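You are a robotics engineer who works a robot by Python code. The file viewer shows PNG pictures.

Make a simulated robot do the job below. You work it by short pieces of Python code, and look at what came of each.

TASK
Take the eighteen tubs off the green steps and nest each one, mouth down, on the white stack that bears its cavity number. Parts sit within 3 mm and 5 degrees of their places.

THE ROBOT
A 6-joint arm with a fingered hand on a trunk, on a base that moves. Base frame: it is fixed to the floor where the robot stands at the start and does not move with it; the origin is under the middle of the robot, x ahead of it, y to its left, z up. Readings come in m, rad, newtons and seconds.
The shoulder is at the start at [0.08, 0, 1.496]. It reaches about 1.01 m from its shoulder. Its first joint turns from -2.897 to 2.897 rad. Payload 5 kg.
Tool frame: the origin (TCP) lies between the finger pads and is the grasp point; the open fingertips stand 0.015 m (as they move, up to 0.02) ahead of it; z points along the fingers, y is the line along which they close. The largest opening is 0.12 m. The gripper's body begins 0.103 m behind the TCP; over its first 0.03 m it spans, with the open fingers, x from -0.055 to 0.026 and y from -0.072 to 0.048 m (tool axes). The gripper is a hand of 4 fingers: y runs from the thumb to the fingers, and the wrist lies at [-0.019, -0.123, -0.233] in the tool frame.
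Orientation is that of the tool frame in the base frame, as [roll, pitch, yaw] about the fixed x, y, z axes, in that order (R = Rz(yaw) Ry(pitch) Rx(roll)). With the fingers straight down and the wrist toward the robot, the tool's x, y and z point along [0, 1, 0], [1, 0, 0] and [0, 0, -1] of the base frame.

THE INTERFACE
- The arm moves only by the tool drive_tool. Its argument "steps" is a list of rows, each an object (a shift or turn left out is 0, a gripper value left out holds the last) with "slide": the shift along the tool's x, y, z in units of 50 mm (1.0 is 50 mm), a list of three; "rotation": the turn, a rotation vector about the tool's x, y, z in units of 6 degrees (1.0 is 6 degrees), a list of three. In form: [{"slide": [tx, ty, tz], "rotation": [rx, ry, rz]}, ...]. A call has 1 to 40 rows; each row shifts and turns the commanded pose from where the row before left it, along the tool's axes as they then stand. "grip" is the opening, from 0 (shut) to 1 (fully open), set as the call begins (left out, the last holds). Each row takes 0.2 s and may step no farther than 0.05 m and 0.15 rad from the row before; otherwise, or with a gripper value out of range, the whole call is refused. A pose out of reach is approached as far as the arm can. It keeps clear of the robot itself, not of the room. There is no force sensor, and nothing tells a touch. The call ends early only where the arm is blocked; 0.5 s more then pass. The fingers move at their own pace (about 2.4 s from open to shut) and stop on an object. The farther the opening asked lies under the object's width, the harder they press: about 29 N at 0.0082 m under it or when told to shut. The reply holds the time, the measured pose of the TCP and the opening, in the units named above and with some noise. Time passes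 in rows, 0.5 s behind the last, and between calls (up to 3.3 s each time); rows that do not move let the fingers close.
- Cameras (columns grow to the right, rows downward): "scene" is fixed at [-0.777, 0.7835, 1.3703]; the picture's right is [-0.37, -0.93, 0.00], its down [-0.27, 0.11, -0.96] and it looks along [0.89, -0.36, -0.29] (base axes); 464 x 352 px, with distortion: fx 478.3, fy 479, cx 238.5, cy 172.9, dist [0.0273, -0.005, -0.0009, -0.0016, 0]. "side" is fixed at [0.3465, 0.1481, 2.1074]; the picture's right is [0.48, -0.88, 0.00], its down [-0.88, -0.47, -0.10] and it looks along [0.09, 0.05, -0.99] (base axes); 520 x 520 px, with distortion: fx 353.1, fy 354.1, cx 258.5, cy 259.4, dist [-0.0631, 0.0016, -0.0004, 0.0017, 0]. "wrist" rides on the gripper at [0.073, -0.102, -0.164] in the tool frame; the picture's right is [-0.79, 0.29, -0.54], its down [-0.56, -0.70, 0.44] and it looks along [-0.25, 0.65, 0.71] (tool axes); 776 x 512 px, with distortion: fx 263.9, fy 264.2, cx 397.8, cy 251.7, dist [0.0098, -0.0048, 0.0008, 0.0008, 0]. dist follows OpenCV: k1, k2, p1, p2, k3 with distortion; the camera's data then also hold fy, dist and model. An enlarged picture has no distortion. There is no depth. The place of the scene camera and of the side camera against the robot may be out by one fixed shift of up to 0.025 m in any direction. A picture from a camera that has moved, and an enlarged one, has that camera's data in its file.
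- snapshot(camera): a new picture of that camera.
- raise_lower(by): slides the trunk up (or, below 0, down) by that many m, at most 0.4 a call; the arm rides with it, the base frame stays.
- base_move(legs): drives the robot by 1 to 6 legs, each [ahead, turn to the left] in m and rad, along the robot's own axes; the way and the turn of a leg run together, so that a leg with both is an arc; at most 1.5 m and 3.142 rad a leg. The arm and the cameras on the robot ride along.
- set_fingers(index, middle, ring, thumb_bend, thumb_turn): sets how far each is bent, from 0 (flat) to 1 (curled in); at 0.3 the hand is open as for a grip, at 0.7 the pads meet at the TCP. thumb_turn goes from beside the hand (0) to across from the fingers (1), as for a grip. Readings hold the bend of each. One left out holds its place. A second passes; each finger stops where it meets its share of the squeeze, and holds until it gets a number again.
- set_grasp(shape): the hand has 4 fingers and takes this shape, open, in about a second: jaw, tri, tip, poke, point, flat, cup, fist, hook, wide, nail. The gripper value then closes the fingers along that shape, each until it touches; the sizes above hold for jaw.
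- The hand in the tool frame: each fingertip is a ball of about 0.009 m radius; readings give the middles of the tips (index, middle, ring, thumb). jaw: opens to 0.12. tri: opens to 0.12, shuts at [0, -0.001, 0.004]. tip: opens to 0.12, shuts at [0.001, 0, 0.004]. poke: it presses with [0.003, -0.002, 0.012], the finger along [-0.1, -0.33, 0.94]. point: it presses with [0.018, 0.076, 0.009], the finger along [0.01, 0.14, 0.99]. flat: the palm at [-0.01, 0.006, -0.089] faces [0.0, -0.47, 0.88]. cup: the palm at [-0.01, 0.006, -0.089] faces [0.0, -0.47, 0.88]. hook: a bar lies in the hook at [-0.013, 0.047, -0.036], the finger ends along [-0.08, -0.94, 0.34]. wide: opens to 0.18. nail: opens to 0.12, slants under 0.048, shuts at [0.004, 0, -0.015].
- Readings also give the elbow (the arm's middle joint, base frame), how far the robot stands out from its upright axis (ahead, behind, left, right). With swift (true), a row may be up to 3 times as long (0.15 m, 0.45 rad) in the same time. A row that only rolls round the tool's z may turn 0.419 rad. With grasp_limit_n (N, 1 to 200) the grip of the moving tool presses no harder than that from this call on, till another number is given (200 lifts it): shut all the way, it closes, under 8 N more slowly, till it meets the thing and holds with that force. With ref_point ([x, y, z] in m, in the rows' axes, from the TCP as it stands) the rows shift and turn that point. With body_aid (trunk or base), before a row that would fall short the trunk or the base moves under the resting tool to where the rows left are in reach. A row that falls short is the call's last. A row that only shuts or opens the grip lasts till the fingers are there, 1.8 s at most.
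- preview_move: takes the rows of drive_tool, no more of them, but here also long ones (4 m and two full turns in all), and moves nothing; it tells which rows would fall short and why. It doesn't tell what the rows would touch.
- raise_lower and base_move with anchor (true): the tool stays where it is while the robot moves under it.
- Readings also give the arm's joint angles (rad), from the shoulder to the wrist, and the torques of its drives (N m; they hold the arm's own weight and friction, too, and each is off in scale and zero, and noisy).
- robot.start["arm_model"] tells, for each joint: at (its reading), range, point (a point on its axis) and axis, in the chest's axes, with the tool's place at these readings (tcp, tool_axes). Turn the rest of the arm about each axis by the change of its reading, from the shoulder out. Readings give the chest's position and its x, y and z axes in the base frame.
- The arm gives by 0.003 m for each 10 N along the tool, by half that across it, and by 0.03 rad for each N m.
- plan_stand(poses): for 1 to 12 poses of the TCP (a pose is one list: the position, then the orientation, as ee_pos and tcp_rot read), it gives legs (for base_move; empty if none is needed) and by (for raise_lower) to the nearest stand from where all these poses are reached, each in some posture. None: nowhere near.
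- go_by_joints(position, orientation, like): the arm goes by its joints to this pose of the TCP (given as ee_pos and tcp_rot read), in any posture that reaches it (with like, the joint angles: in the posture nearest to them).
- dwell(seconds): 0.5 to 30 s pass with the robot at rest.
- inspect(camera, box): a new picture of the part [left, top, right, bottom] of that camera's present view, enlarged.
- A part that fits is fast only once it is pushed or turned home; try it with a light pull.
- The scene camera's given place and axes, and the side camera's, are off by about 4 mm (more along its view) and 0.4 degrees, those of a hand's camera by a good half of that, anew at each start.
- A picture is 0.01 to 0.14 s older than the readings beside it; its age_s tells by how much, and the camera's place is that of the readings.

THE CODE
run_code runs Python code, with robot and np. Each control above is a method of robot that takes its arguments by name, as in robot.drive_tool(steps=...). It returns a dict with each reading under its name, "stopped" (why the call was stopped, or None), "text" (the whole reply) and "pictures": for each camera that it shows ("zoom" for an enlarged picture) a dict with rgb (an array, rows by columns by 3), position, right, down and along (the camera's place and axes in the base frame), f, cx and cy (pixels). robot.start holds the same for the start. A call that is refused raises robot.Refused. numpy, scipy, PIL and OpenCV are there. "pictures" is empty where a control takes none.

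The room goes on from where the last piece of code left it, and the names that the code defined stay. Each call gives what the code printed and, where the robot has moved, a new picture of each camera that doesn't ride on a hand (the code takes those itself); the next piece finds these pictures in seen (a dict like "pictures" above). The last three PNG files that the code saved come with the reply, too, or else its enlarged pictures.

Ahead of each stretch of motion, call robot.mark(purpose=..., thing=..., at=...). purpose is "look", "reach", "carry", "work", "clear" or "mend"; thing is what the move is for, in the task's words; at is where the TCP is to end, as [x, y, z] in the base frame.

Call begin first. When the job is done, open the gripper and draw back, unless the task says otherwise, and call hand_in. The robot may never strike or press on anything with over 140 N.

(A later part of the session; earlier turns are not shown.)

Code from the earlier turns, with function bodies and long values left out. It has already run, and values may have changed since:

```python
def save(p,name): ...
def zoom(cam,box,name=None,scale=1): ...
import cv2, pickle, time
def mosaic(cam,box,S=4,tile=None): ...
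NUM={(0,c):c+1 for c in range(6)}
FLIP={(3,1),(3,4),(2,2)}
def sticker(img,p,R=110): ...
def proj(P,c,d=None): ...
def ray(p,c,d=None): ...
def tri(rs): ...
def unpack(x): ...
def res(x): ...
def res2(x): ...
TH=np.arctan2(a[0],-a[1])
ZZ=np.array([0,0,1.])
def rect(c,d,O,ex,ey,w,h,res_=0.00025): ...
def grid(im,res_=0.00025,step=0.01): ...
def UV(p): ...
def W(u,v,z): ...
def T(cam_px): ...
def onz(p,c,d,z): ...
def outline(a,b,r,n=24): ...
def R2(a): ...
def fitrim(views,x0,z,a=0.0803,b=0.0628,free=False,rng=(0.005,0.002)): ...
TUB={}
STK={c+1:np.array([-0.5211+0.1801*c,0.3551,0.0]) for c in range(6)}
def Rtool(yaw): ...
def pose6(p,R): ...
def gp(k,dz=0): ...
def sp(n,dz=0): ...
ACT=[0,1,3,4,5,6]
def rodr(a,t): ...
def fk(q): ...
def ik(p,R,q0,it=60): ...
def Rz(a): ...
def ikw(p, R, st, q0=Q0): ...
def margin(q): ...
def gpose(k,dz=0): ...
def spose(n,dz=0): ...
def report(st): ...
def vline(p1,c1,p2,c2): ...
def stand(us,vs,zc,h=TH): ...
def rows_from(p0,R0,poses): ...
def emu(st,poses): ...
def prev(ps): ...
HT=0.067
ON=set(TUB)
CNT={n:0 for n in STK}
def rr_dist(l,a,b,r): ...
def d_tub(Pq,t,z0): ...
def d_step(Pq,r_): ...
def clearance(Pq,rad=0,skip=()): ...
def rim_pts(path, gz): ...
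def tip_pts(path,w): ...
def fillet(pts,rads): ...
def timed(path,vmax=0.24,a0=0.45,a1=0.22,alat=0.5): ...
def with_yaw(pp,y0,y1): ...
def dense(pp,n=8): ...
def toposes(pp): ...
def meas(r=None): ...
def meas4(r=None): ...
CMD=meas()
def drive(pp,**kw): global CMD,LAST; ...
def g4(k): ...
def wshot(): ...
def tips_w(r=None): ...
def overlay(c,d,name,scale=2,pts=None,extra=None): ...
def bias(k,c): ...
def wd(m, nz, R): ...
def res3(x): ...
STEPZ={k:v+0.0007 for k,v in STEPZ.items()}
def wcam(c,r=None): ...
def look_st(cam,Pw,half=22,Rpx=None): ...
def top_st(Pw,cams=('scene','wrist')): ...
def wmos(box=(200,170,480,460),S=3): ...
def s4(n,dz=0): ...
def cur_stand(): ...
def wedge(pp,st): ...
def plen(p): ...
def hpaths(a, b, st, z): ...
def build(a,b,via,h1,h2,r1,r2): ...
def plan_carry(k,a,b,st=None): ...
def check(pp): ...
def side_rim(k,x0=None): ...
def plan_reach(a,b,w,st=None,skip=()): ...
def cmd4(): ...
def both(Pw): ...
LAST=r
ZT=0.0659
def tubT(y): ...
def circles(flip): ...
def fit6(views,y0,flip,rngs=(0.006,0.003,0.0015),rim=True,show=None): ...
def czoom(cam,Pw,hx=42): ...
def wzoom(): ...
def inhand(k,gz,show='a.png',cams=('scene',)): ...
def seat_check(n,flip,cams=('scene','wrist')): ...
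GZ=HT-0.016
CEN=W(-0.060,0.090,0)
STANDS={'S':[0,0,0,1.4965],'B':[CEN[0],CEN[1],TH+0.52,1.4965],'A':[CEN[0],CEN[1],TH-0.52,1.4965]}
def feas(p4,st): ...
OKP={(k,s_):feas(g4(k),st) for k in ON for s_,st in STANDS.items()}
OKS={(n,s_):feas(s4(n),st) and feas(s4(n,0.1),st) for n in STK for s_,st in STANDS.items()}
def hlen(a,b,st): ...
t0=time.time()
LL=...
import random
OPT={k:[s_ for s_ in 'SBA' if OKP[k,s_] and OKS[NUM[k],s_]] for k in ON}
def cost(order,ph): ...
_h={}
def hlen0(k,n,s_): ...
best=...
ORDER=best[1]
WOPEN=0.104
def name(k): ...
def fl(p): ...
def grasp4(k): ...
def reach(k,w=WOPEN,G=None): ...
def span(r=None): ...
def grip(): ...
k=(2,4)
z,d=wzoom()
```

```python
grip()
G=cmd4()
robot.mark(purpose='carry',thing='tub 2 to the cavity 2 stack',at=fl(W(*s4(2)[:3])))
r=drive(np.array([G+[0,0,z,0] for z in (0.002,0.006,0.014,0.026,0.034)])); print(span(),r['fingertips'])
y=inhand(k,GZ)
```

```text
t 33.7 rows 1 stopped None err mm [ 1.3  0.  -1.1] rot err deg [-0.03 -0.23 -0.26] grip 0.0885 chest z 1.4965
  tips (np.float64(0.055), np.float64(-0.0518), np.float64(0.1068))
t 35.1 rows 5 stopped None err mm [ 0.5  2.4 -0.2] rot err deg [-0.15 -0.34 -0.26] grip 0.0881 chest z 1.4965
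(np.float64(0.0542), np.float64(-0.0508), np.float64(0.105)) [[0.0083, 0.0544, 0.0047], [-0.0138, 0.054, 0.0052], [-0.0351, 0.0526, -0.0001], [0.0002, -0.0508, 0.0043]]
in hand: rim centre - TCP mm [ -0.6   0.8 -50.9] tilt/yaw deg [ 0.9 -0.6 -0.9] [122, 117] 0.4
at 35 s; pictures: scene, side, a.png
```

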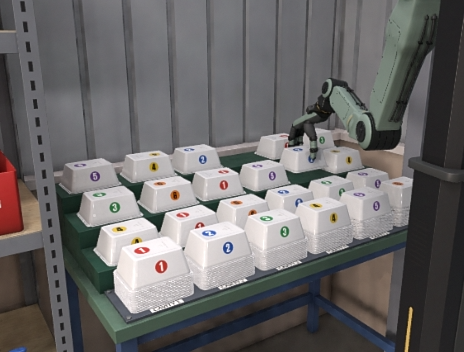

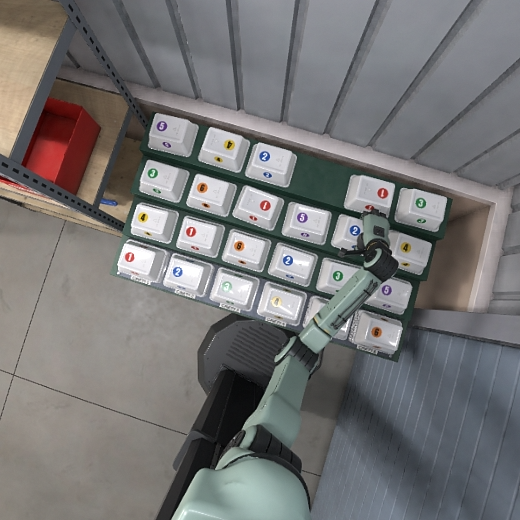

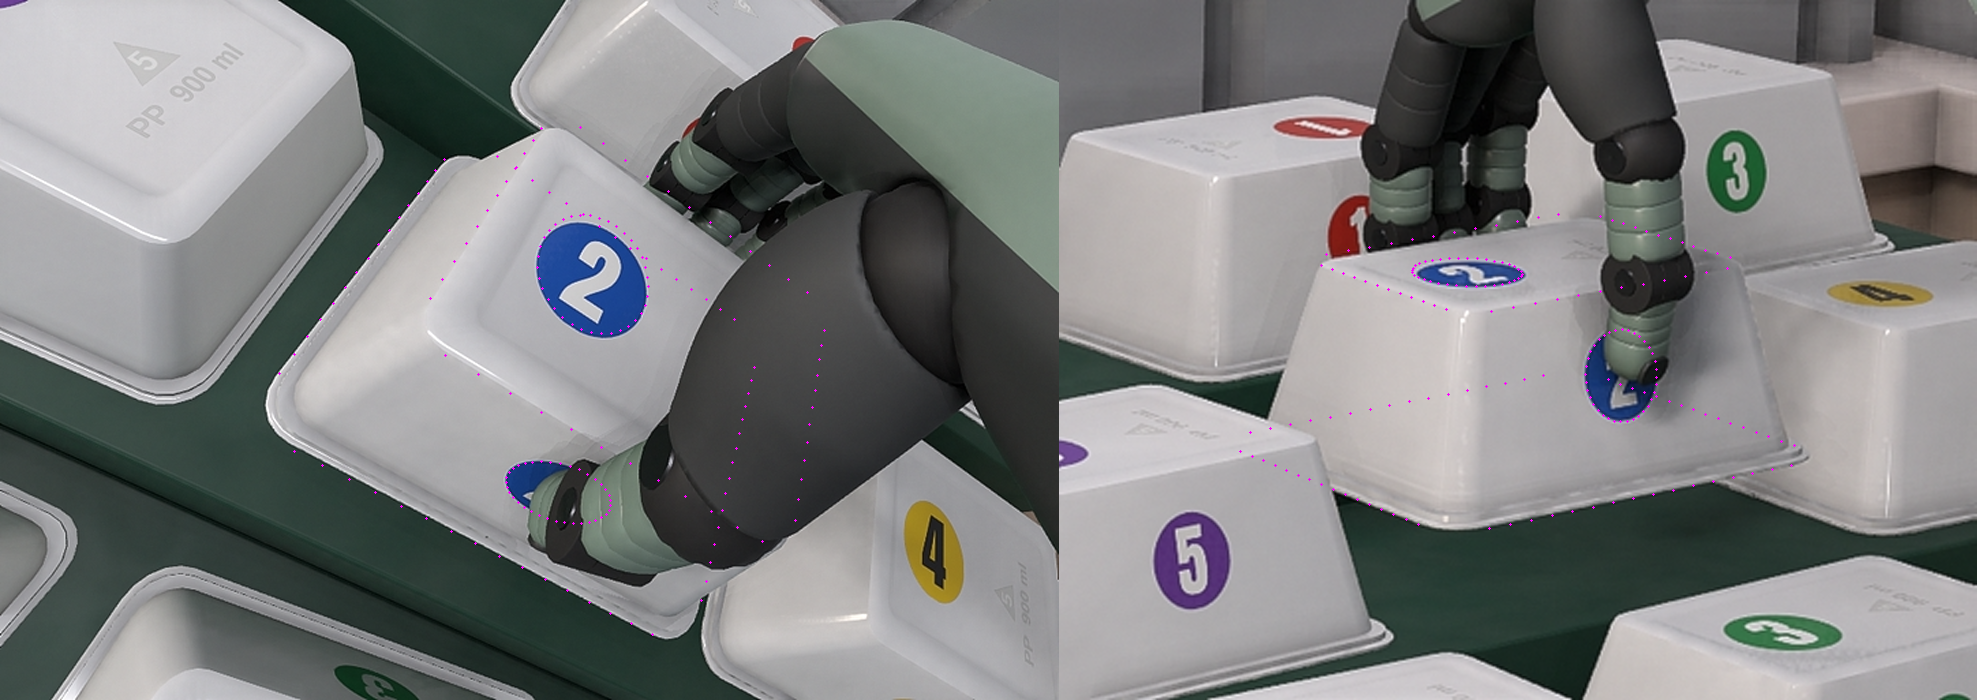

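```python
OFFV=-0.001
def place4(n):
    b=s4(n,0.006); b[0]+=0.0003; b[3]=np.radians(1.0); return b
def release(k):
    n=NUM[k]
    robot.mark(purpose='clear',thing='tub %d on the cavity %d stack'%(n,n),at=fl(CMD[0]))
    r=drive(cmd4()[None],grip=WOPEN/0.12); CNT[n]+=1; ON.discard(k); print('  tips',span())
    return r
pp=plan_carry(k,cmd4(),place4(2)); assert check(pp[1:])
r=drive(pp[1:]); print(span())
assert r['stopped'] is None and 0.08<r['grip_width']<0.095
save(czoom('scene',W(*cmd4()[:3])-0.04*ZZ,50)[0],'a.png')
release(k)
seat_check(2,False); seat_check(2,False,('scene','side'))
save(czoom('scene',W(*cmd4()[:3])-0.04*ZZ,50)[0],'b.png')
z,d=wzoom(); save(z,'c.png')
```

```text
carry (2, 4) -> 2 h1 0.075 h2 0.084 clear (0.0193, (2, 3)) via [] wedge 0.055 rows 22
t 40.0 rows 22 stopped None err mm [ 0.7 -0.3 -0.3] rot err deg [ 0.09 -0.06 -0.08] grip 0.0857 chest z 1.4965
(np.float64(0.054), np.float64(-0.0508), np.float64(0.1048))
t 41.2 rows 1 stopped None err mm [ 0.9  0.5 -0.3] rot err deg [ 0.09 -0.06 -0.08] grip 0.1043 chest z 1.4965
  tips (np.float64(0.0622), np.float64(-0.0614), np.float64(0.1236))
stack 2 count 1 top sticker - expected mm [ 0.5  0.3 -0.1]
stack 2 count 1 top sticker - expected mm [ 1.1 -0.  -0.3]
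at 41 s; pictures: scene, side, a.png, b.png, c.png
```

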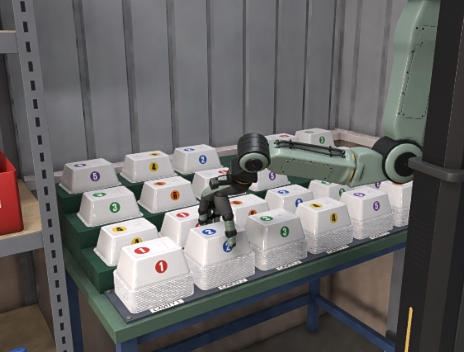

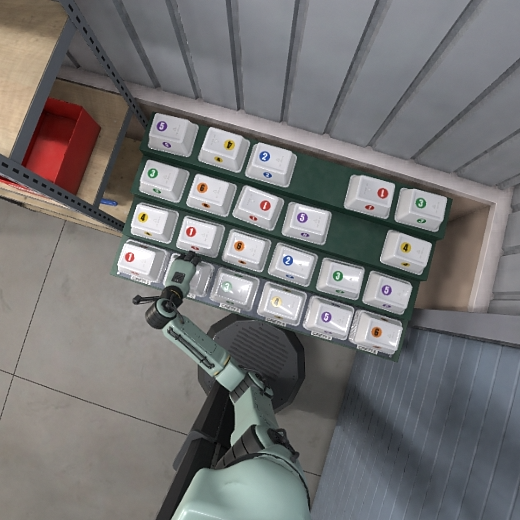

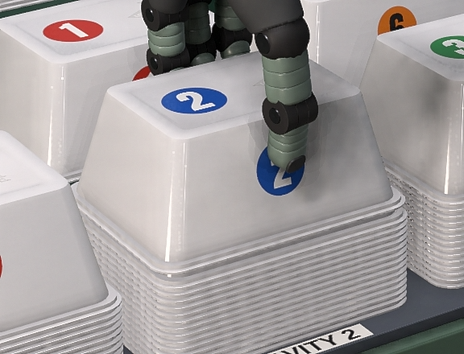

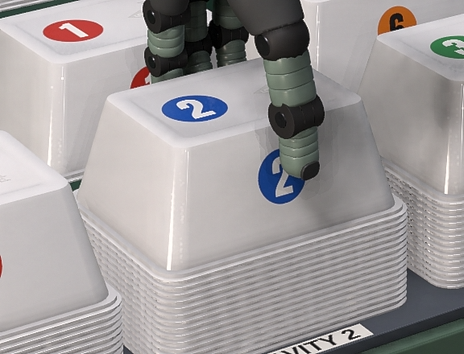

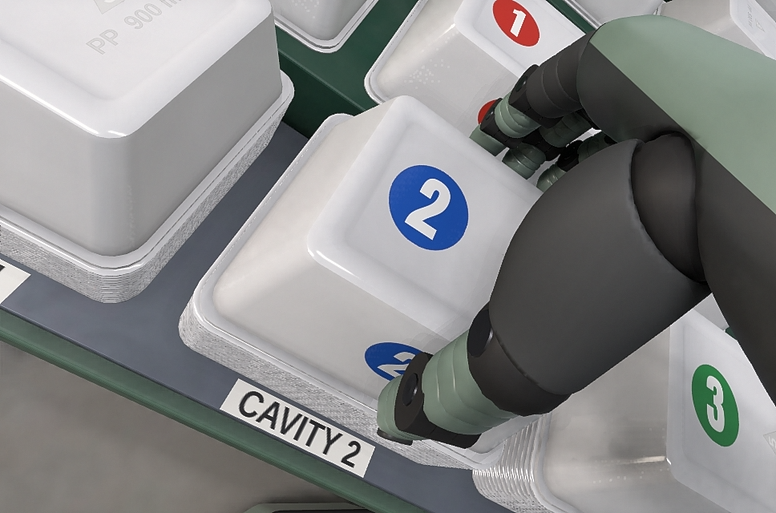

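```python
_timed=timed
def timed(path,vmax=0.24,a0=0.45,a1=0.22,alat=0.5,soft=0):
    ds=np.linalg.norm(path[1]-path[0]); S=np.arange(len(path))*ds
    d1=np.gradient(path,ds,axis=0); kap=np.linalg.norm(np.gradient(d1,ds,axis=0),axis=1)
    v=np.minimum(vmax,np.sqrt(alat/np.maximum(kap,1e-3))); v=np.maximum(v,0.07); v[0]=v[-1]=0
    for i in range(1,len(v)): v[i]=min(v[i],np.sqrt(v[i-1]**2+2*(0.1 if S[i]<SOFT[0] else a0)*ds))
    for i in range(len(v)-2,-1,-1): v[i]=min(v[i],np.sqrt(v[i+1]**2+2*(0.15 if S[-1]-S[i]<0.03 else a0)*ds))
    t=np.r_[0,np.cumsum(2*ds/(v[1:]+v[:-1]))]; n=int(np.ceil(t[-1]/0.2))
    si=np.interp(np.linspace(0,t[-1],n+1),t,S)
    return np.stack([np.interp(si,S,path[:,k]) for k in range(3)],1)
SOFT=[0]
def carry(k):
    n=NUM[k]; SOFT[0]=0.014
    try: pp=plan_carry(k,cmd4(),place4(n))
    finally: SOFT[0]=0
    assert len(pp)<=41 and check(pp[1:])
    robot.mark(purpose='carry',thing='tub %d to the cavity %d stack'%(n,n),at=fl(W(*pp[-1][:3])))
    r=drive(pp[1:]); print('  tips',*span())
    assert r['stopped'] is None and 0.078<r['grip_width']<0.097, 'not held'
    return r
def finish(k):
    grip(); assert 0.098<span()[2]<0.1105,'squeeze not built up'
    carry(k); release(k)
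    try: e=seat_check(NUM[k],k in FLIP)
    except Exception as ex: print('seat check failed',ex); e=None
    return e
def cycle(k):
    print('=====',k,NUM[k]); reach(k); return finish(k)
def shots():
    save(czoom('scene',W(*cmd4()[:3])-0.04*ZZ,60)[0],'a.png'); save(wzoom()[0],'b.png')
e=cycle((1,3)); assert abs(e[2])<0.002
save(czoom('scene',W(*cmd4()[:3])-0.04*ZZ,60)[0],'c.png')
e=cycle((2,1)); shots()
```

```text
===== (1, 3) 2
reach h1 0.045 h2 0.055 clear (0.0127, (1, 3)) (0.0179, 2) via [] wedge 0.018 rows 15
  at grasp: clearance (0.0022, (1, 3)) (0.0034, 'step2')
t 44.5 rows 15 stopped None err mm [ 0.   0.9 -1.3] rot err deg [-0.03  0.   -0.25] grip 0.1035 chest z 1.4965
t 45.6 rows 1 stopped None err mm [-0.2  0.6 -0.8] rot err deg [-0.03 -0.11 -0.25] grip 0.0913 chest z 1.4965
  tips (np.float64(0.0532), np.float64(-0.0562), np.float64(0.1094))
carry (1, 3) -> 2 h1 0.085 h2 0.084 clear (0.0189, (1, 2)) via [] wedge 0.022 rows 19
t 49.8 rows 19 stopped None err mm [1.2 2.2 0.7] rot err deg [-0.09  0.   -0.03] grip 0.0863 chest z 1.4965
  tips 0.0526 -0.0523 0.1049
t 51.2 rows 1 stopped None err mm [ 1.3 -1.1 -1.4] rot err deg [ 0.03 -0.11  0.09] grip 0.1041 chest z 1.4965
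  tips (np.float64(0.0605), np.float64(-0.0616), np.float64(0.1221))
stack 2 count 2 top sticker - expected mm [-0.2 -1.8  0.9]
===== (2, 1) 6
reach h1 0.055 h2 0.065 clear (0.0157, 2) (0.0159, (2, 1)) via [] wedge 0.163 rows 14
  at grasp: clearance (0.0022, (2, 1)) (0.004, 'step3')
t 54.3 rows 14 stopped None err mm [ 0.6  0.3 -0.3] rot err deg [ 0.09 -0.   -0.16] grip 0.1041 chest z 1.4965
t 55.4 rows 1 stopped None err mm [ 0.5 -0.   0.1] rot err deg [ 0.09 -0.   -0.27] grip 0.0923 chest z 1.4965
  tips (np.float64(0.0532), np.float64(-0.0565), np.float64(0.1097))
carry (2, 1) -> 6 h1 0.105 h2 0.084 clear (0.0181, (2, 3)) via [] wedge 0.04 rows 28
t 61.4 rows 28 stopped None err mm [2.1 1.4 0.6] rot err deg [-0.15 -0.29  0.2 ] grip 0.0839 chest z 1.4965
  tips 0.0521 -0.0508 0.1029
t 62.8 rows 1 stopped None err mm [-0.3 -0.3 -0.8] rot err deg [-0.03 -0.    0.26] grip 0.1043 chest z 1.4965
  tips (np.float64(0.0612), np.float64(-0.062), np.float64(0.1232))
stack 6 count 2 top sticker - expected mm [ 1.3  1.3 -0.3]
at 63 s; pictures: scene, side, c.png, a.png, b.png
```

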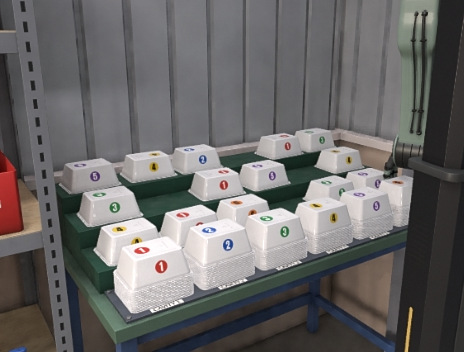

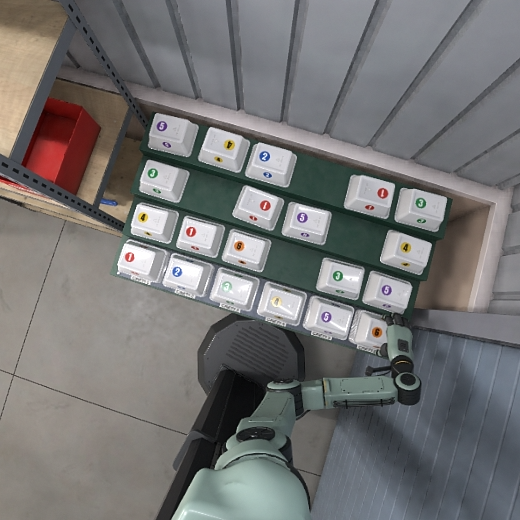

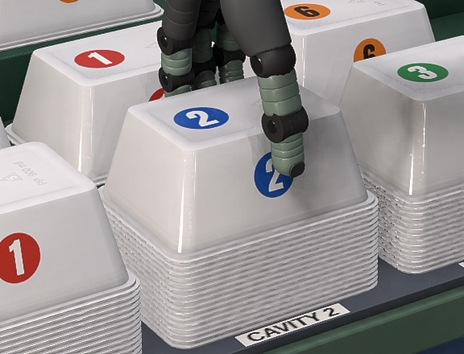

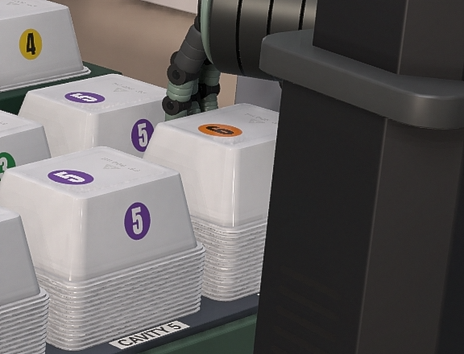

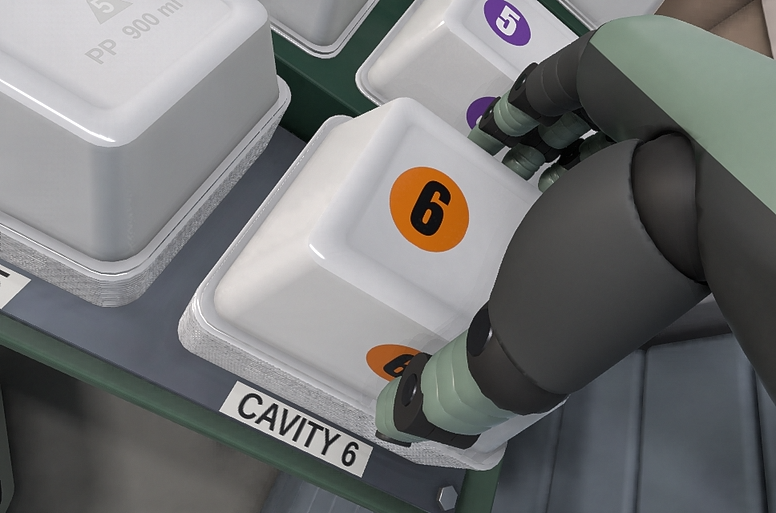

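```python
k=(1,5); G=grasp4(k); H=G.copy(); H[2]=0.955
a=cmd4()
pp=with_yaw(timed(fillet([a[:3],np.r_[a[:2],0.955],H[:3]],[(0.035,0.06)])),a[3],H[3])
print(clearance(tip_pts(dense(pp)[12:],WOPEN),0.01))
x_,y_,h_=LAST['robot x, y, heading']; dv=CEN[:2]-[x_,y_]; ch=np.arctan2(dv[1],dv[0]); hf=TH+0.52
dl=2*(hf-ch); legs=[[0.0,float(hf-dl-h_)],[float(np.linalg.norm(dv)),float(dl)]]; print(legs)
for st in [[0,0,t,1.4965] for t in (0,0.4,hf-dl)]+[STANDS['B']]:
    q,e,pts=ikw(W(*H[:3]),Rtool(H[3]),st); print(q[ACT].round(2),round(e,4),UV(pts[2]).round(2),round(wedge(H[None],st),3))
assert check(pp[1:])
robot.mark(purpose='reach',thing=name(k),at=fl(W(*G[:3])))
r=drive(pp[1:])
r=robot.base_move(legs=legs,anchor=True); LAST=r; print(r['text']); print(meas4(),H)
save(wzoom()[0],'a.png')
```

```text
(0.0077, 6)
[[0.0, 0.8501459787232093], [0.1092264082739765, -0.12686653394970682]]
[ 0.69  0.28  1.61  0.48 -1.46 -0.82] 0.0 [0.13 0.17 1.12] 0.245
[ 1.13  0.35  1.52  0.5  -1.45 -0.87] 0.0 [0.12 0.18 1.13] 0.317
[ 1.59  0.43  1.38  0.51 -1.41 -0.91] 0.0 [0.12 0.18 1.14] 0.352
[ 1.67  0.43  1.39  0.58 -1.52 -1.07] 0.0 [0.09 0.24 1.14] 0.349
t 65.2 rows 10 stopped None err mm [ 0.4 -0.1 -0.8] rot err deg [ 0.15 -0.   -0.07] grip 0.1038 chest z 1.4965
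time_s: 75.3
ee_pos: [0.5707, -0.2689, 0.9542]
tcp_rot: [-3.141, 0.003, 1.757]
grip_width: 0.1038
shape: jaw
bend: [0.36, 0.35, 0.35, 0.35, 0.98]
fingertips: [[0.008, 0.061, 0.0039], [-0.0161, 0.0607, 0.0053], [-0.0364, 0.0621, 0.0007], [0.0006, -0.0629, 0.0022]]
joint angles: [1.663, 0.422, 0.0, 1.401, 0.576, -1.522, -1.075]
joint torques: [1.42, 20.73, -0.06, 9.36, 2.24, 0.78, 0.1]
elbow: [0.256, -0.0341, 1.1384]
trunk travel left (down, up): [-0.775, 0.065]
robot x, y, heading: [0.0774, 0.0755, 0.715]
stands out: [0.296, 0.296, 0.338, 0.668]
chest position: [0.0791, 0.0768, 1.4962]
chest axes: [[0.7558, 0.6548, -0.0004], [-0.6548, 0.7558, 0.0002], [0.0005, 0.0001, 1.0]]
[ 0.37756745  0.50541915  0.9542     -0.01507755] [ 0.37755066  0.50539856  0.955      -0.01723981]
at 75 s; pictures: scene, side, a.png
```

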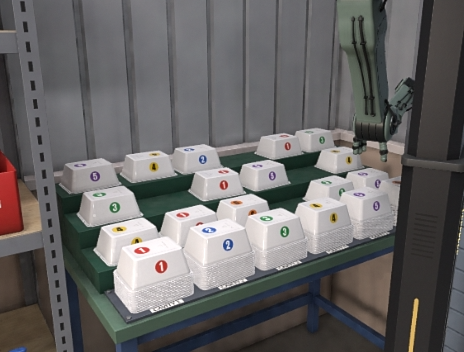

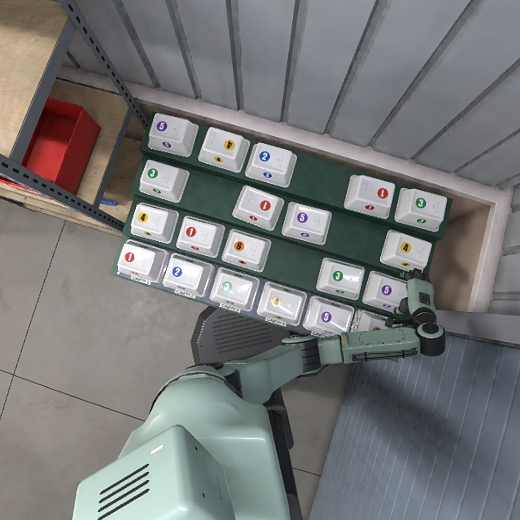

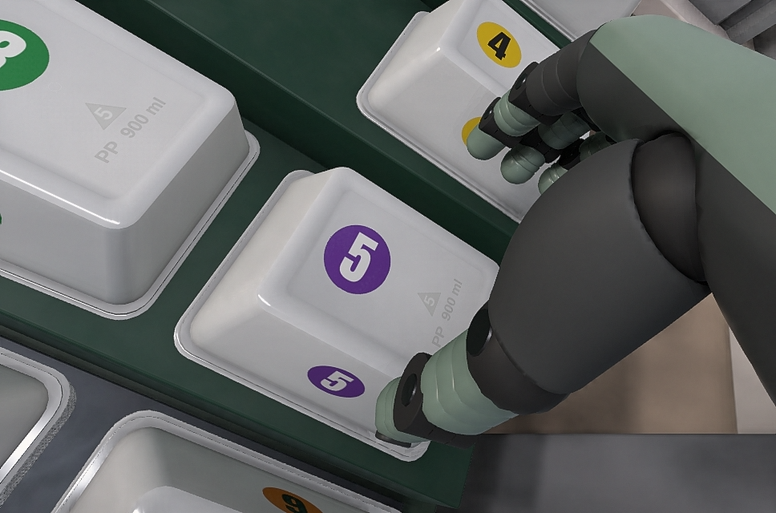

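```python
z,d=wzoom()
for kk in [(1,5),(1,4),(2,5)]:
    try:
        xx,cnt,e=fitrim([(z,d)],TUB[kk],STEPZ[kk[0]]+0.0015,a=0.0801,b=0.063,rng=(0.007,0.004,0.002,0.002))
        print(kk,((xx[:2]-TUB[kk][:2])*1000).round(1),round(np.degrees(xx[2]-TUB[kk][2]),2),cnt)
    except Exception as ex: print(kk,ex)
st=cur_stand()
for kk,n,s_ in ORDER[3:11]:
    q,e,_=ikw(W(*grasp4(kk)[:3]),Rtool(grasp4(kk)[3]),st); q2,e2,_=ikw(W(*s4(n,0.1)[:3]),Rtool(0),st); q3,e3,_=ikw(W(*s4(n,0.0)[:3]),Rtool(0),st)
    print(kk,n,q[[0,3,5]].round(2),round(e,4),'|',q2[[0,3,5]].round(2),round(e2,4),'|',q3[[0,3,5]].round(2),round(e3,4))
```

```text
(1, 5) [2.2 0.8] -0.12 [24, 0, 23, 1]
(1, 4) [2.  0.7] 0.04 [0, 24, 8, 0]
(2, 5) [2.2 0.4] -0.07 [24, 0, 20, 0]
(1, 5) 5 [ 1.66  1.17 -1.32] 0.0 | [ 1.86  2.13 -1.82] 0.0 | [ 1.86  1.88 -1.58] 0.0
(3, 4) 1 [ 1.07  1.12 -1.2 ] 0.0 | [-0.88  1.9  -1.82] 0.0 | [-0.88  1.66 -1.59] 0.0
(1, 0) 4 [-0.55  1.49 -1.35] 0.0 | [ 1.59  2.47 -1.58] 0.0 | [ 1.59  2.18 -1.32] 0.0
(3, 1) 4 [ 0.12  1.31 -1.22] 0.0 | [ 1.59  2.47 -1.58] 0.0 | [ 1.59  2.18 -1.32] 0.0
(2, 3) 5 [ 0.88  1.81 -1.27] 0.0 | [ 1.86  2.13 -1.82] 0.0 | [ 1.86  1.88 -1.58] 0.0
(2, 5) 4 [ 1.44  0.86 -1.16] 0.0 | [ 1.59  2.47 -1.58] 0.0 | [ 1.59  2.18 -1.32] 0.0
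(2, 2) 1 [ 0.37  1.87 -1.25] 0.0 | [-0.88  1.9  -1.82] 0.0 | [-0.88  1.66 -1.59] 0.0
(3, 0) 5 [-0.14  0.74 -1.04] 0.0 | [ 1.86  2.13 -1.82] 0.0 | [ 1.86  1.88 -1.58] 0.0
at 75 s; pictures: 292_zoom.png
```

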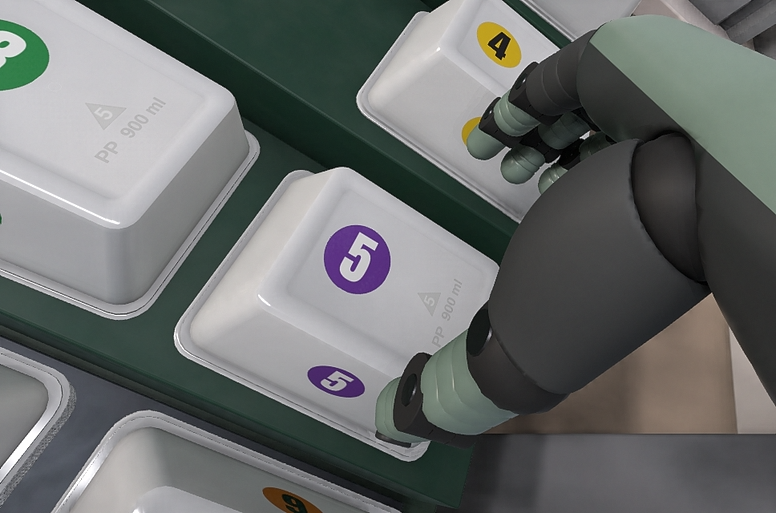

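```python
def corr(p):
    p=p.copy(); u_=p[0]; p[0]+=0.003*max(u_,-0.2)+0.0004; p[1]+=0.0018*max(u_,-0.2); return p
_grasp4,_place4=grasp4,place4
def grasp4(k): return corr(_grasp4(k))
def place4(n): return corr(_place4(n))
def descend(k,G=None):
    G=grasp4(k) if G is None else G; a=cmd4()
    pp=with_yaw(timed(fillet([a[:3],np.r_[G[:2],G[2]+0.04],G[:3]],[0.01])),a[3],G[3]); assert check(pp[1:])
    robot.mark(purpose='reach',thing=name(k),at=fl(W(*G[:3])))
    r=drive(pp[1:]); assert r['stopped'] is None
k=(1,5); descend(k); e=finish(k); assert e is None or abs(e[2])<0.0025
save(wzoom()[0],'c.png')
e=cycle((3,4)); shots()
```

```text
t 76.7 rows 6 stopped None err mm [ 0.7 -0.9 -1. ] rot err deg [ 0.03 -0.06 -0.12] grip 0.1038 chest z 1.4962
t 77.8 rows 1 stopped None err mm [ 0.6 -0.9 -0.5] rot err deg [ 0.03 -0.17 -0.12] grip 0.0899 chest z 1.4947
  tips (np.float64(0.0528), np.float64(-0.0553), np.float64(0.1081))
carry (1, 5) -> 5 h1 0.085 h2 0.084 clear (0.0131, 6) via [] wedge 0.236 rows 16
t 81.5 rows 16 stopped None err mm [1.3 1.3 1.3] rot err deg [-0.09 -0.23 -0.08] grip 0.084 chest z 1.4959
  tips 0.0523 -0.0523 0.1046
t 83.1 rows 1 stopped None err mm [ 1.3 -1.6 -1.4] rot err deg [-0.03 -0.17  0.03] grip 0.1043 chest z 1.4964
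  tips (np.float64(0.0608), np.float64(-0.0612), np.float64(0.122))
stack 5 count 1 top sticker - expected mm [ 1.9  2.4 -0.8]
===== (3, 4) 1
reach h1 0.055 h2 0.075 clear (0.0155, (3, 4)) (0.0155, (3, 4)) via [] wedge 0.189 rows 18
  at grasp: clearance (0.0032, (3, 4)) (0.035, 'step3')
t 87.0 rows 18 stopped None err mm [ 0.6 -0.1 -1.9] rot err deg [ 0.15 -0.06 -0.13] grip 0.1037 chest z 1.4964
t 88.1 rows 1 stopped None err mm [ 0.   0.3 -0.8] rot err deg [ 0.15 -0.06 -0.13] grip 0.0925 chest z 1.4964
  tips (np.float64(0.0552), np.float64(-0.0545), np.float64(0.1098))
carry (3, 4) -> 1 h1 0.075 h2 0.084 clear (0.013, (2, 2)) via [] wedge 0.021 rows 29
t 94.4 rows 29 stopped None err mm [0.5 1.1 0.6] rot err deg [-0.38 -0.23 -0.26] grip 0.0822 chest z 1.4958
  tips 0.0526 -0.0497 0.1024
t 96.1 rows 1 stopped None err mm [ 0.7 -3.5 -4.3] rot err deg [ 0.02 -0.23 -0.31] grip 0.1028 chest z 1.4967
  tips (np.float64(0.0613), np.float64(-0.0629), np.float64(0.1242))
stack 1 count 1 top sticker - expected mm [-5.8  4.7 -4.9]
at 96 s; pictures: scene, side, c.png, a.png, b.png
```

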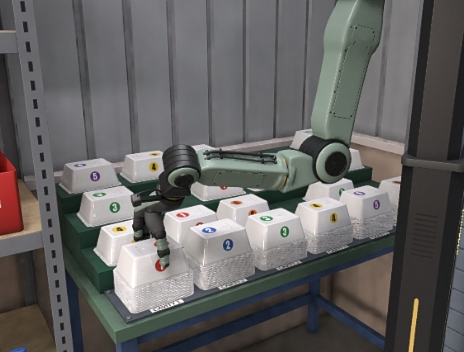

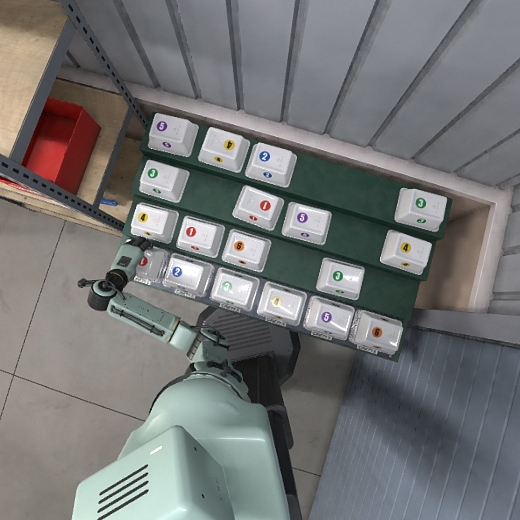

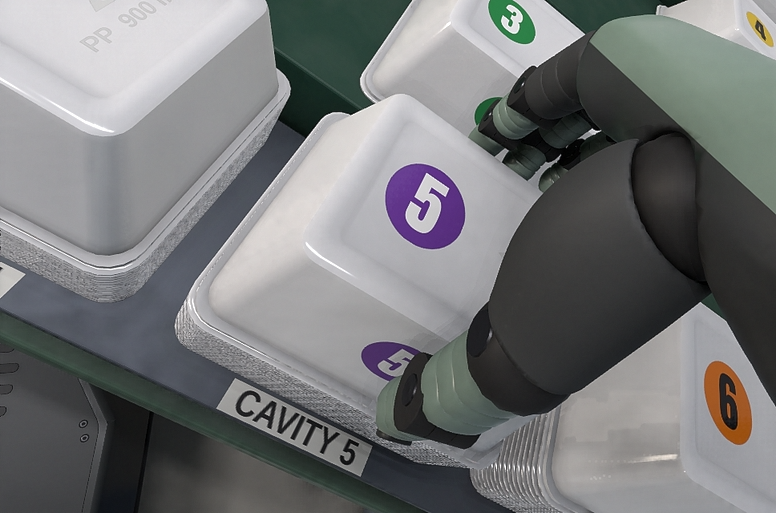

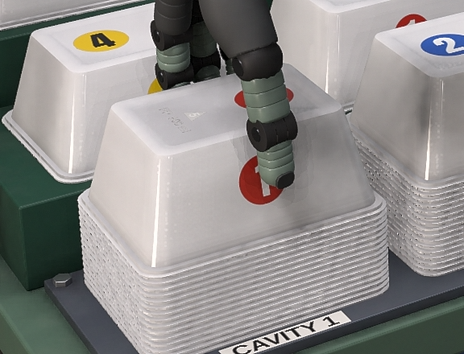

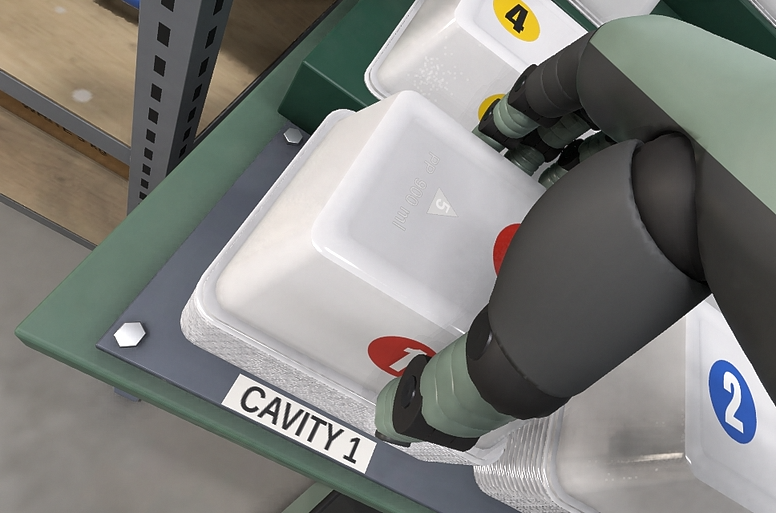

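```python
def place4(n):
    b=corr(_place4(n)); b[2]+=0.004; b[1]+=0.001; return b
def grip():
    r=drive(np.array([cmd4()]*2),grip=0.0,grasp_limit_n=8); print('  tips',*span()); return r
k=(1,0); print('=====',k); reach(k)
print('stack 1:'); seat_check(1,True,('scene','side'))
z,d=wzoom(); xx,cnt,e=fitrim([(z,d)],TUB[k],STEPZ[k[0]]+0.0015,a=0.0801,b=0.063,rng=(0.007,0.004,0.002,0.002)); print('wrist says',((xx[:2]-TUB[k][:2])*1000).round(1),cnt)
grip(); assert 0.098<span()[2]<0.1105
carry(k); print(LAST['fingertips'])
y=inhand(k,GZ); print('rim centre - seat',((y[:3]-np.r_[STK[4][:2],STEPZ[0]+0.004])*1000).round(1))
```

```text
===== (1, 0)
reach h1 0.045 h2 0.065 clear (0.0114, 1) (0.0156, 1) via [] wedge 0.174 rows 11
  at grasp: clearance (0.0019, (1, 0)) (0.003, 'step2')
t 98.5 rows 11 stopped None err mm [-0.4 -2.5 -1.8] rot err deg [ 0.21 -0.29  0.01] grip 0.1023 chest z 1.4967
stack 1:
stack 1 count 1 top sticker - expected mm [-1.1 -1.4  1. ]
wrist says [ 1.5 -0.5] [24, 1, 15, 0]
t 99.7 rows 2 stopped None err mm [-0.4 -2.8 -1.3] rot err deg [ 0.21 -0.29  0.01] grip 0.0898 chest z 1.4967
  tips 0.055 -0.0525 0.1075
carry (1, 0) -> 4 h1 0.165 h2 0.1 clear (0.013, (2, 3)) via [[0.05, 0.6]] wedge 0.03 rows 32
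t 106.6 rows 32 stopped None err mm [ 1.2 -0.5  0.8] rot err deg [ 0.03 -0.17 -0.37] grip 0.0869 chest z 1.4967
  tips 0.0526 -0.0529 0.1056
[[0.0085, 0.0524, 0.0048], [-0.0138, 0.0529, 0.0046], [-0.0349, 0.0514, 0.0011], [0.0002, -0.0529, 0.0039]]
in hand: rim centre - TCP mm [  0.3  -2.8 -51.8] tilt/yaw deg [-1.7  0.8 -5.3] [80, 105] 0.24
rim centre - seat [ 2.  -3.3 10. ]
at 107 s; pictures: scene, side, a.png
```

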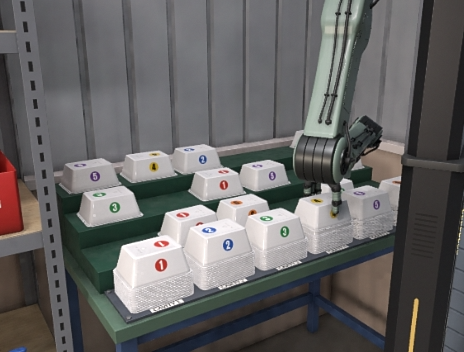

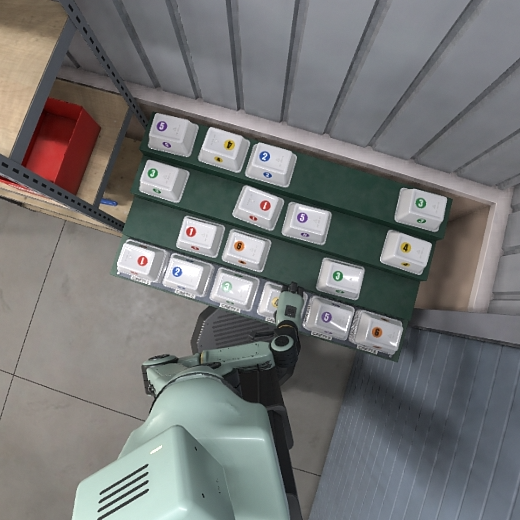

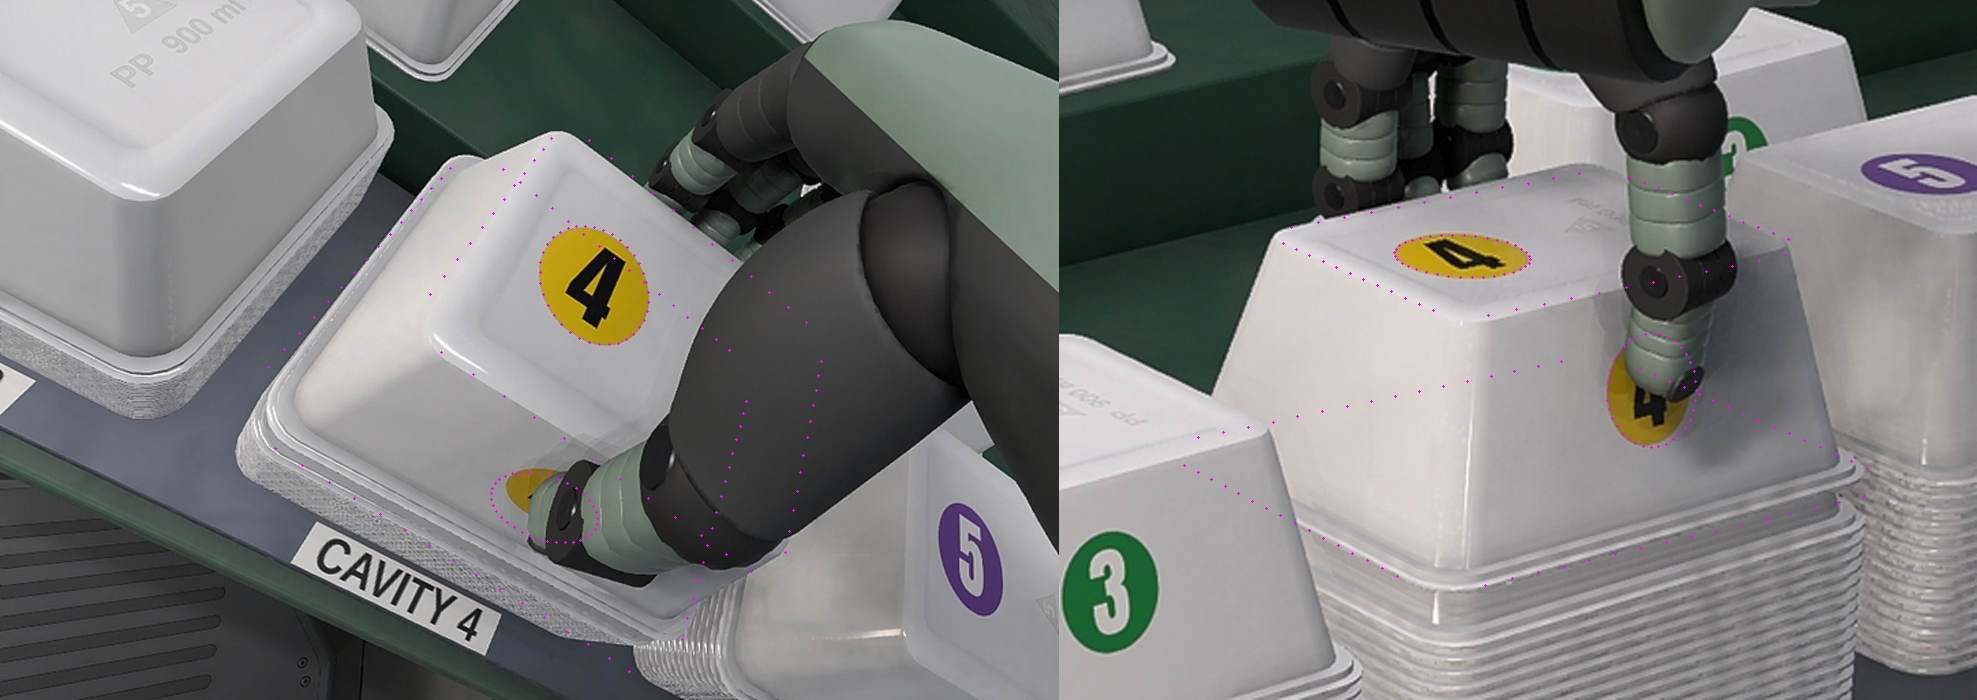

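```python
release(k); e=seat_check(4,False); save(czoom('scene',W(*cmd4()[:3])-0.04*ZZ,45)[0],'c.png')
assert abs(e[2])<0.002
e=cycle((3,1)); shots()
```

```text
t 107.9 rows 1 stopped None err mm [ 1.5 -0.4  1.6] rot err deg [ 0.15 -0.12 -0.37] grip 0.1041 chest z 1.4967
  tips (np.float64(0.0604), np.float64(-0.0619), np.float64(0.1222))
stack 4 count 1 top sticker - expected mm [ 1.7  1.4 -0.4]
===== (3, 1) 4
reach h1 0.045 h2 0.085 clear (0.0139, 4) (0.018, (3, 2)) via [[0.06, 0.48]] wedge 0.04 rows 23
  at grasp: clearance (0.0025, (3, 1)) (0.035, 'step3')
t 112.8 rows 23 stopped None err mm [-2.  -1.9 -1.5] rot err deg [ 0.03 -0.4  -0.31] grip 0.1036 chest z 1.4967
t 114.5 rows 2 stopped None err mm [-1.9 -1.9 -1. ] rot err deg [-0.09 -0.4  -0.31] grip 0.089 chest z 1.4967
  tips 0.0528 -0.0541 0.107
carry (3, 1) -> 4 h1 0.115 h2 0.08 clear (0.018, (3, 2)) via [[0.06, 0.46]] wedge 0.038 rows 26
t 120.1 rows 26 stopped None err mm [1.5 1.2 1.5] rot err deg [-0.26 -0.34 -0.09] grip 0.0869 chest z 1.4967
  tips 0.0524 -0.0518 0.1042
t 121.4 rows 1 stopped None err mm [ 1.4 -0.5 -0.1] rot err deg [-0.03 -0.29 -0.03] grip 0.1039 chest z 1.4967
  tips (np.float64(0.061), np.float64(-0.0622), np.float64(0.1232))
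stack 4 count 2 top sticker - expected mm [-10.7  -3.6   4.4]
at 121 s; pictures: scene, side, c.png, a.png, b.png
```

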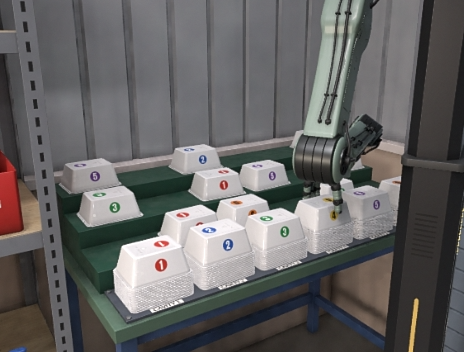

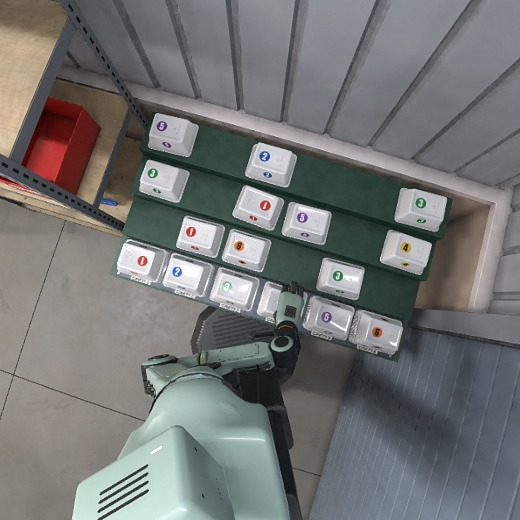

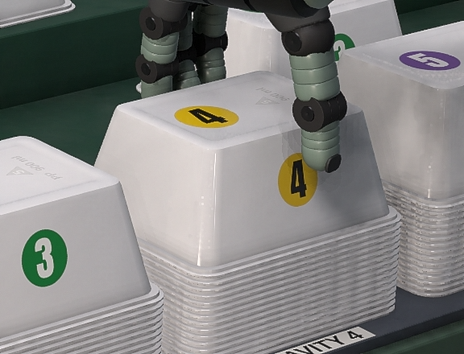

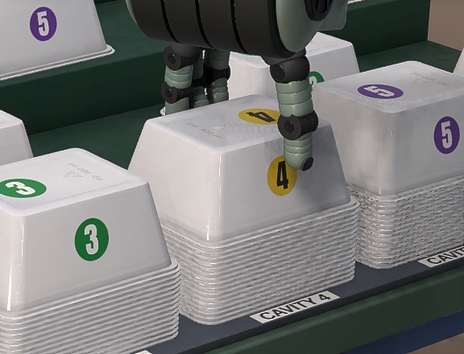

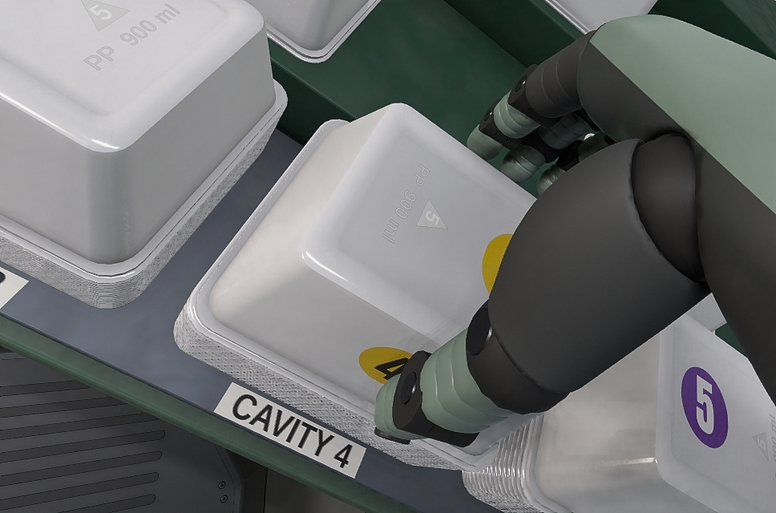

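```python
def seat_scene(n,flip):
    # height from the scene camera alone, with the sticker at its place in plan
    t=STK[n]; Pw=W(t[0]+(0.025 if flip else -0.025),t[1],STEPZ[0]+0.004*CNT[n]+ZT)
    c,z,d,e=look_st('scene',Pw); q=proj(Pw,z,d); mm=((Pw-z['position'])@z['along'])/z['f']*1000
    print('stack',n,'count',CNT[n],'scene offset right/up mm',((c-q)*[1,-1]*mm).round(1),'size',(np.array(e[1])*mm).round(1)); return (c-q)*[1,-1]*mm
k=(2,3); print('=====',k); reach(k); seat_scene(4,True); seat_scene(1,True); e=finish(k); assert abs(e[2])<0.0025
save(czoom('scene',W(*cmd4()[:3])-0.04*ZZ,45)[0],'c.png')
e=cycle((2,5)); shots()
```

```text
===== (2, 3)
reach h1 0.055 h2 0.065 clear (0.0156, (2, 3)) (0.0173, (2, 3)) via [] wedge 0.031 rows 14
  at grasp: clearance (0.0022, (2, 3)) (0.0026, 'step3')
t 124.5 rows 14 stopped None err mm [ 0.1  0.3 -0.1] rot err deg [-0.03 -0.    0.15] grip 0.104 chest z 1.4967
stack 4 count 2 scene offset right/up mm [0.3 0.3] size [11.5 35.8]
stack 1 count 1 scene offset right/up mm [-0.3  0. ] size [14.7 36. ]
t 125.8 rows 2 stopped None err mm [0.3 0.3 0.1] rot err deg [-0.15 -0.    0.15] grip 0.0914 chest z 1.4967
  tips 0.0532 -0.0542 0.1074
carry (2, 3) -> 5 h1 0.035 h2 0.08 clear (0.0189, 4) via [] wedge 0.124 rows 17
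t 129.6 rows 17 stopped None err mm [0.3 0.3 1.7] rot err deg [ 0.03 -0.23 -0.03] grip 0.0863 chest z 1.4967
  tips 0.0516 -0.0512 0.1028
t 131.0 rows 1 stopped None err mm [ 0.9  0.4 -0. ] rot err deg [ 0.15 -0.11 -0.03] grip 0.105 chest z 1.4967
  tips (np.float64(0.0609), np.float64(-0.062), np.float64(0.1229))
stack 5 count 2 top sticker - expected mm [ 2.5  2.5 -1. ]
===== (2, 5) 4
reach h1 0.055 h2 0.065 clear (0.0168, (2, 5)) (0.0176, (2, 5)) via [] wedge 0.236 rows 15
  at grasp: clearance (0.0012, 'step3') (0.0012, 'step3')
t 134.3 rows 15 stopped None err mm [1.1 0.1 0.8] rot err deg [-0.15 -0.06 -0.05] grip 0.1052 chest z 1.4967
t 135.6 rows 2 stopped None err mm [ 0.9 -0.1  0.7] rot err deg [-0.15 -0.06 -0.05] grip 0.0927 chest z 1.4967
  tips 0.0537 -0.055 0.1087
carry (2, 5) -> 4 h1 0.035 h2 0.08 clear (0.0174, 'step3') via [] wedge 0.08 rows 19
t 139.8 rows 19 stopped None err mm [1.1 0.3 1.3] rot err deg [-0.38 -0.06  0.09] grip 0.0834 chest z 1.4957
  tips 0.0512 -0.0518 0.103
t 141.1 rows 1 stopped None err mm [ 2.  -1.   0.6] rot err deg [-0.03  0.11  0.2 ] grip 0.1031 chest z 1.4957
  tips (np.float64(0.061), np.float64(-0.0621), np.float64(0.1231))
stack 4 count 3 top sticker - expected mm [ 1.8  1.7 -0.7]
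at 141 s; pictures: scene, side, c.png, a.png, b.png
```

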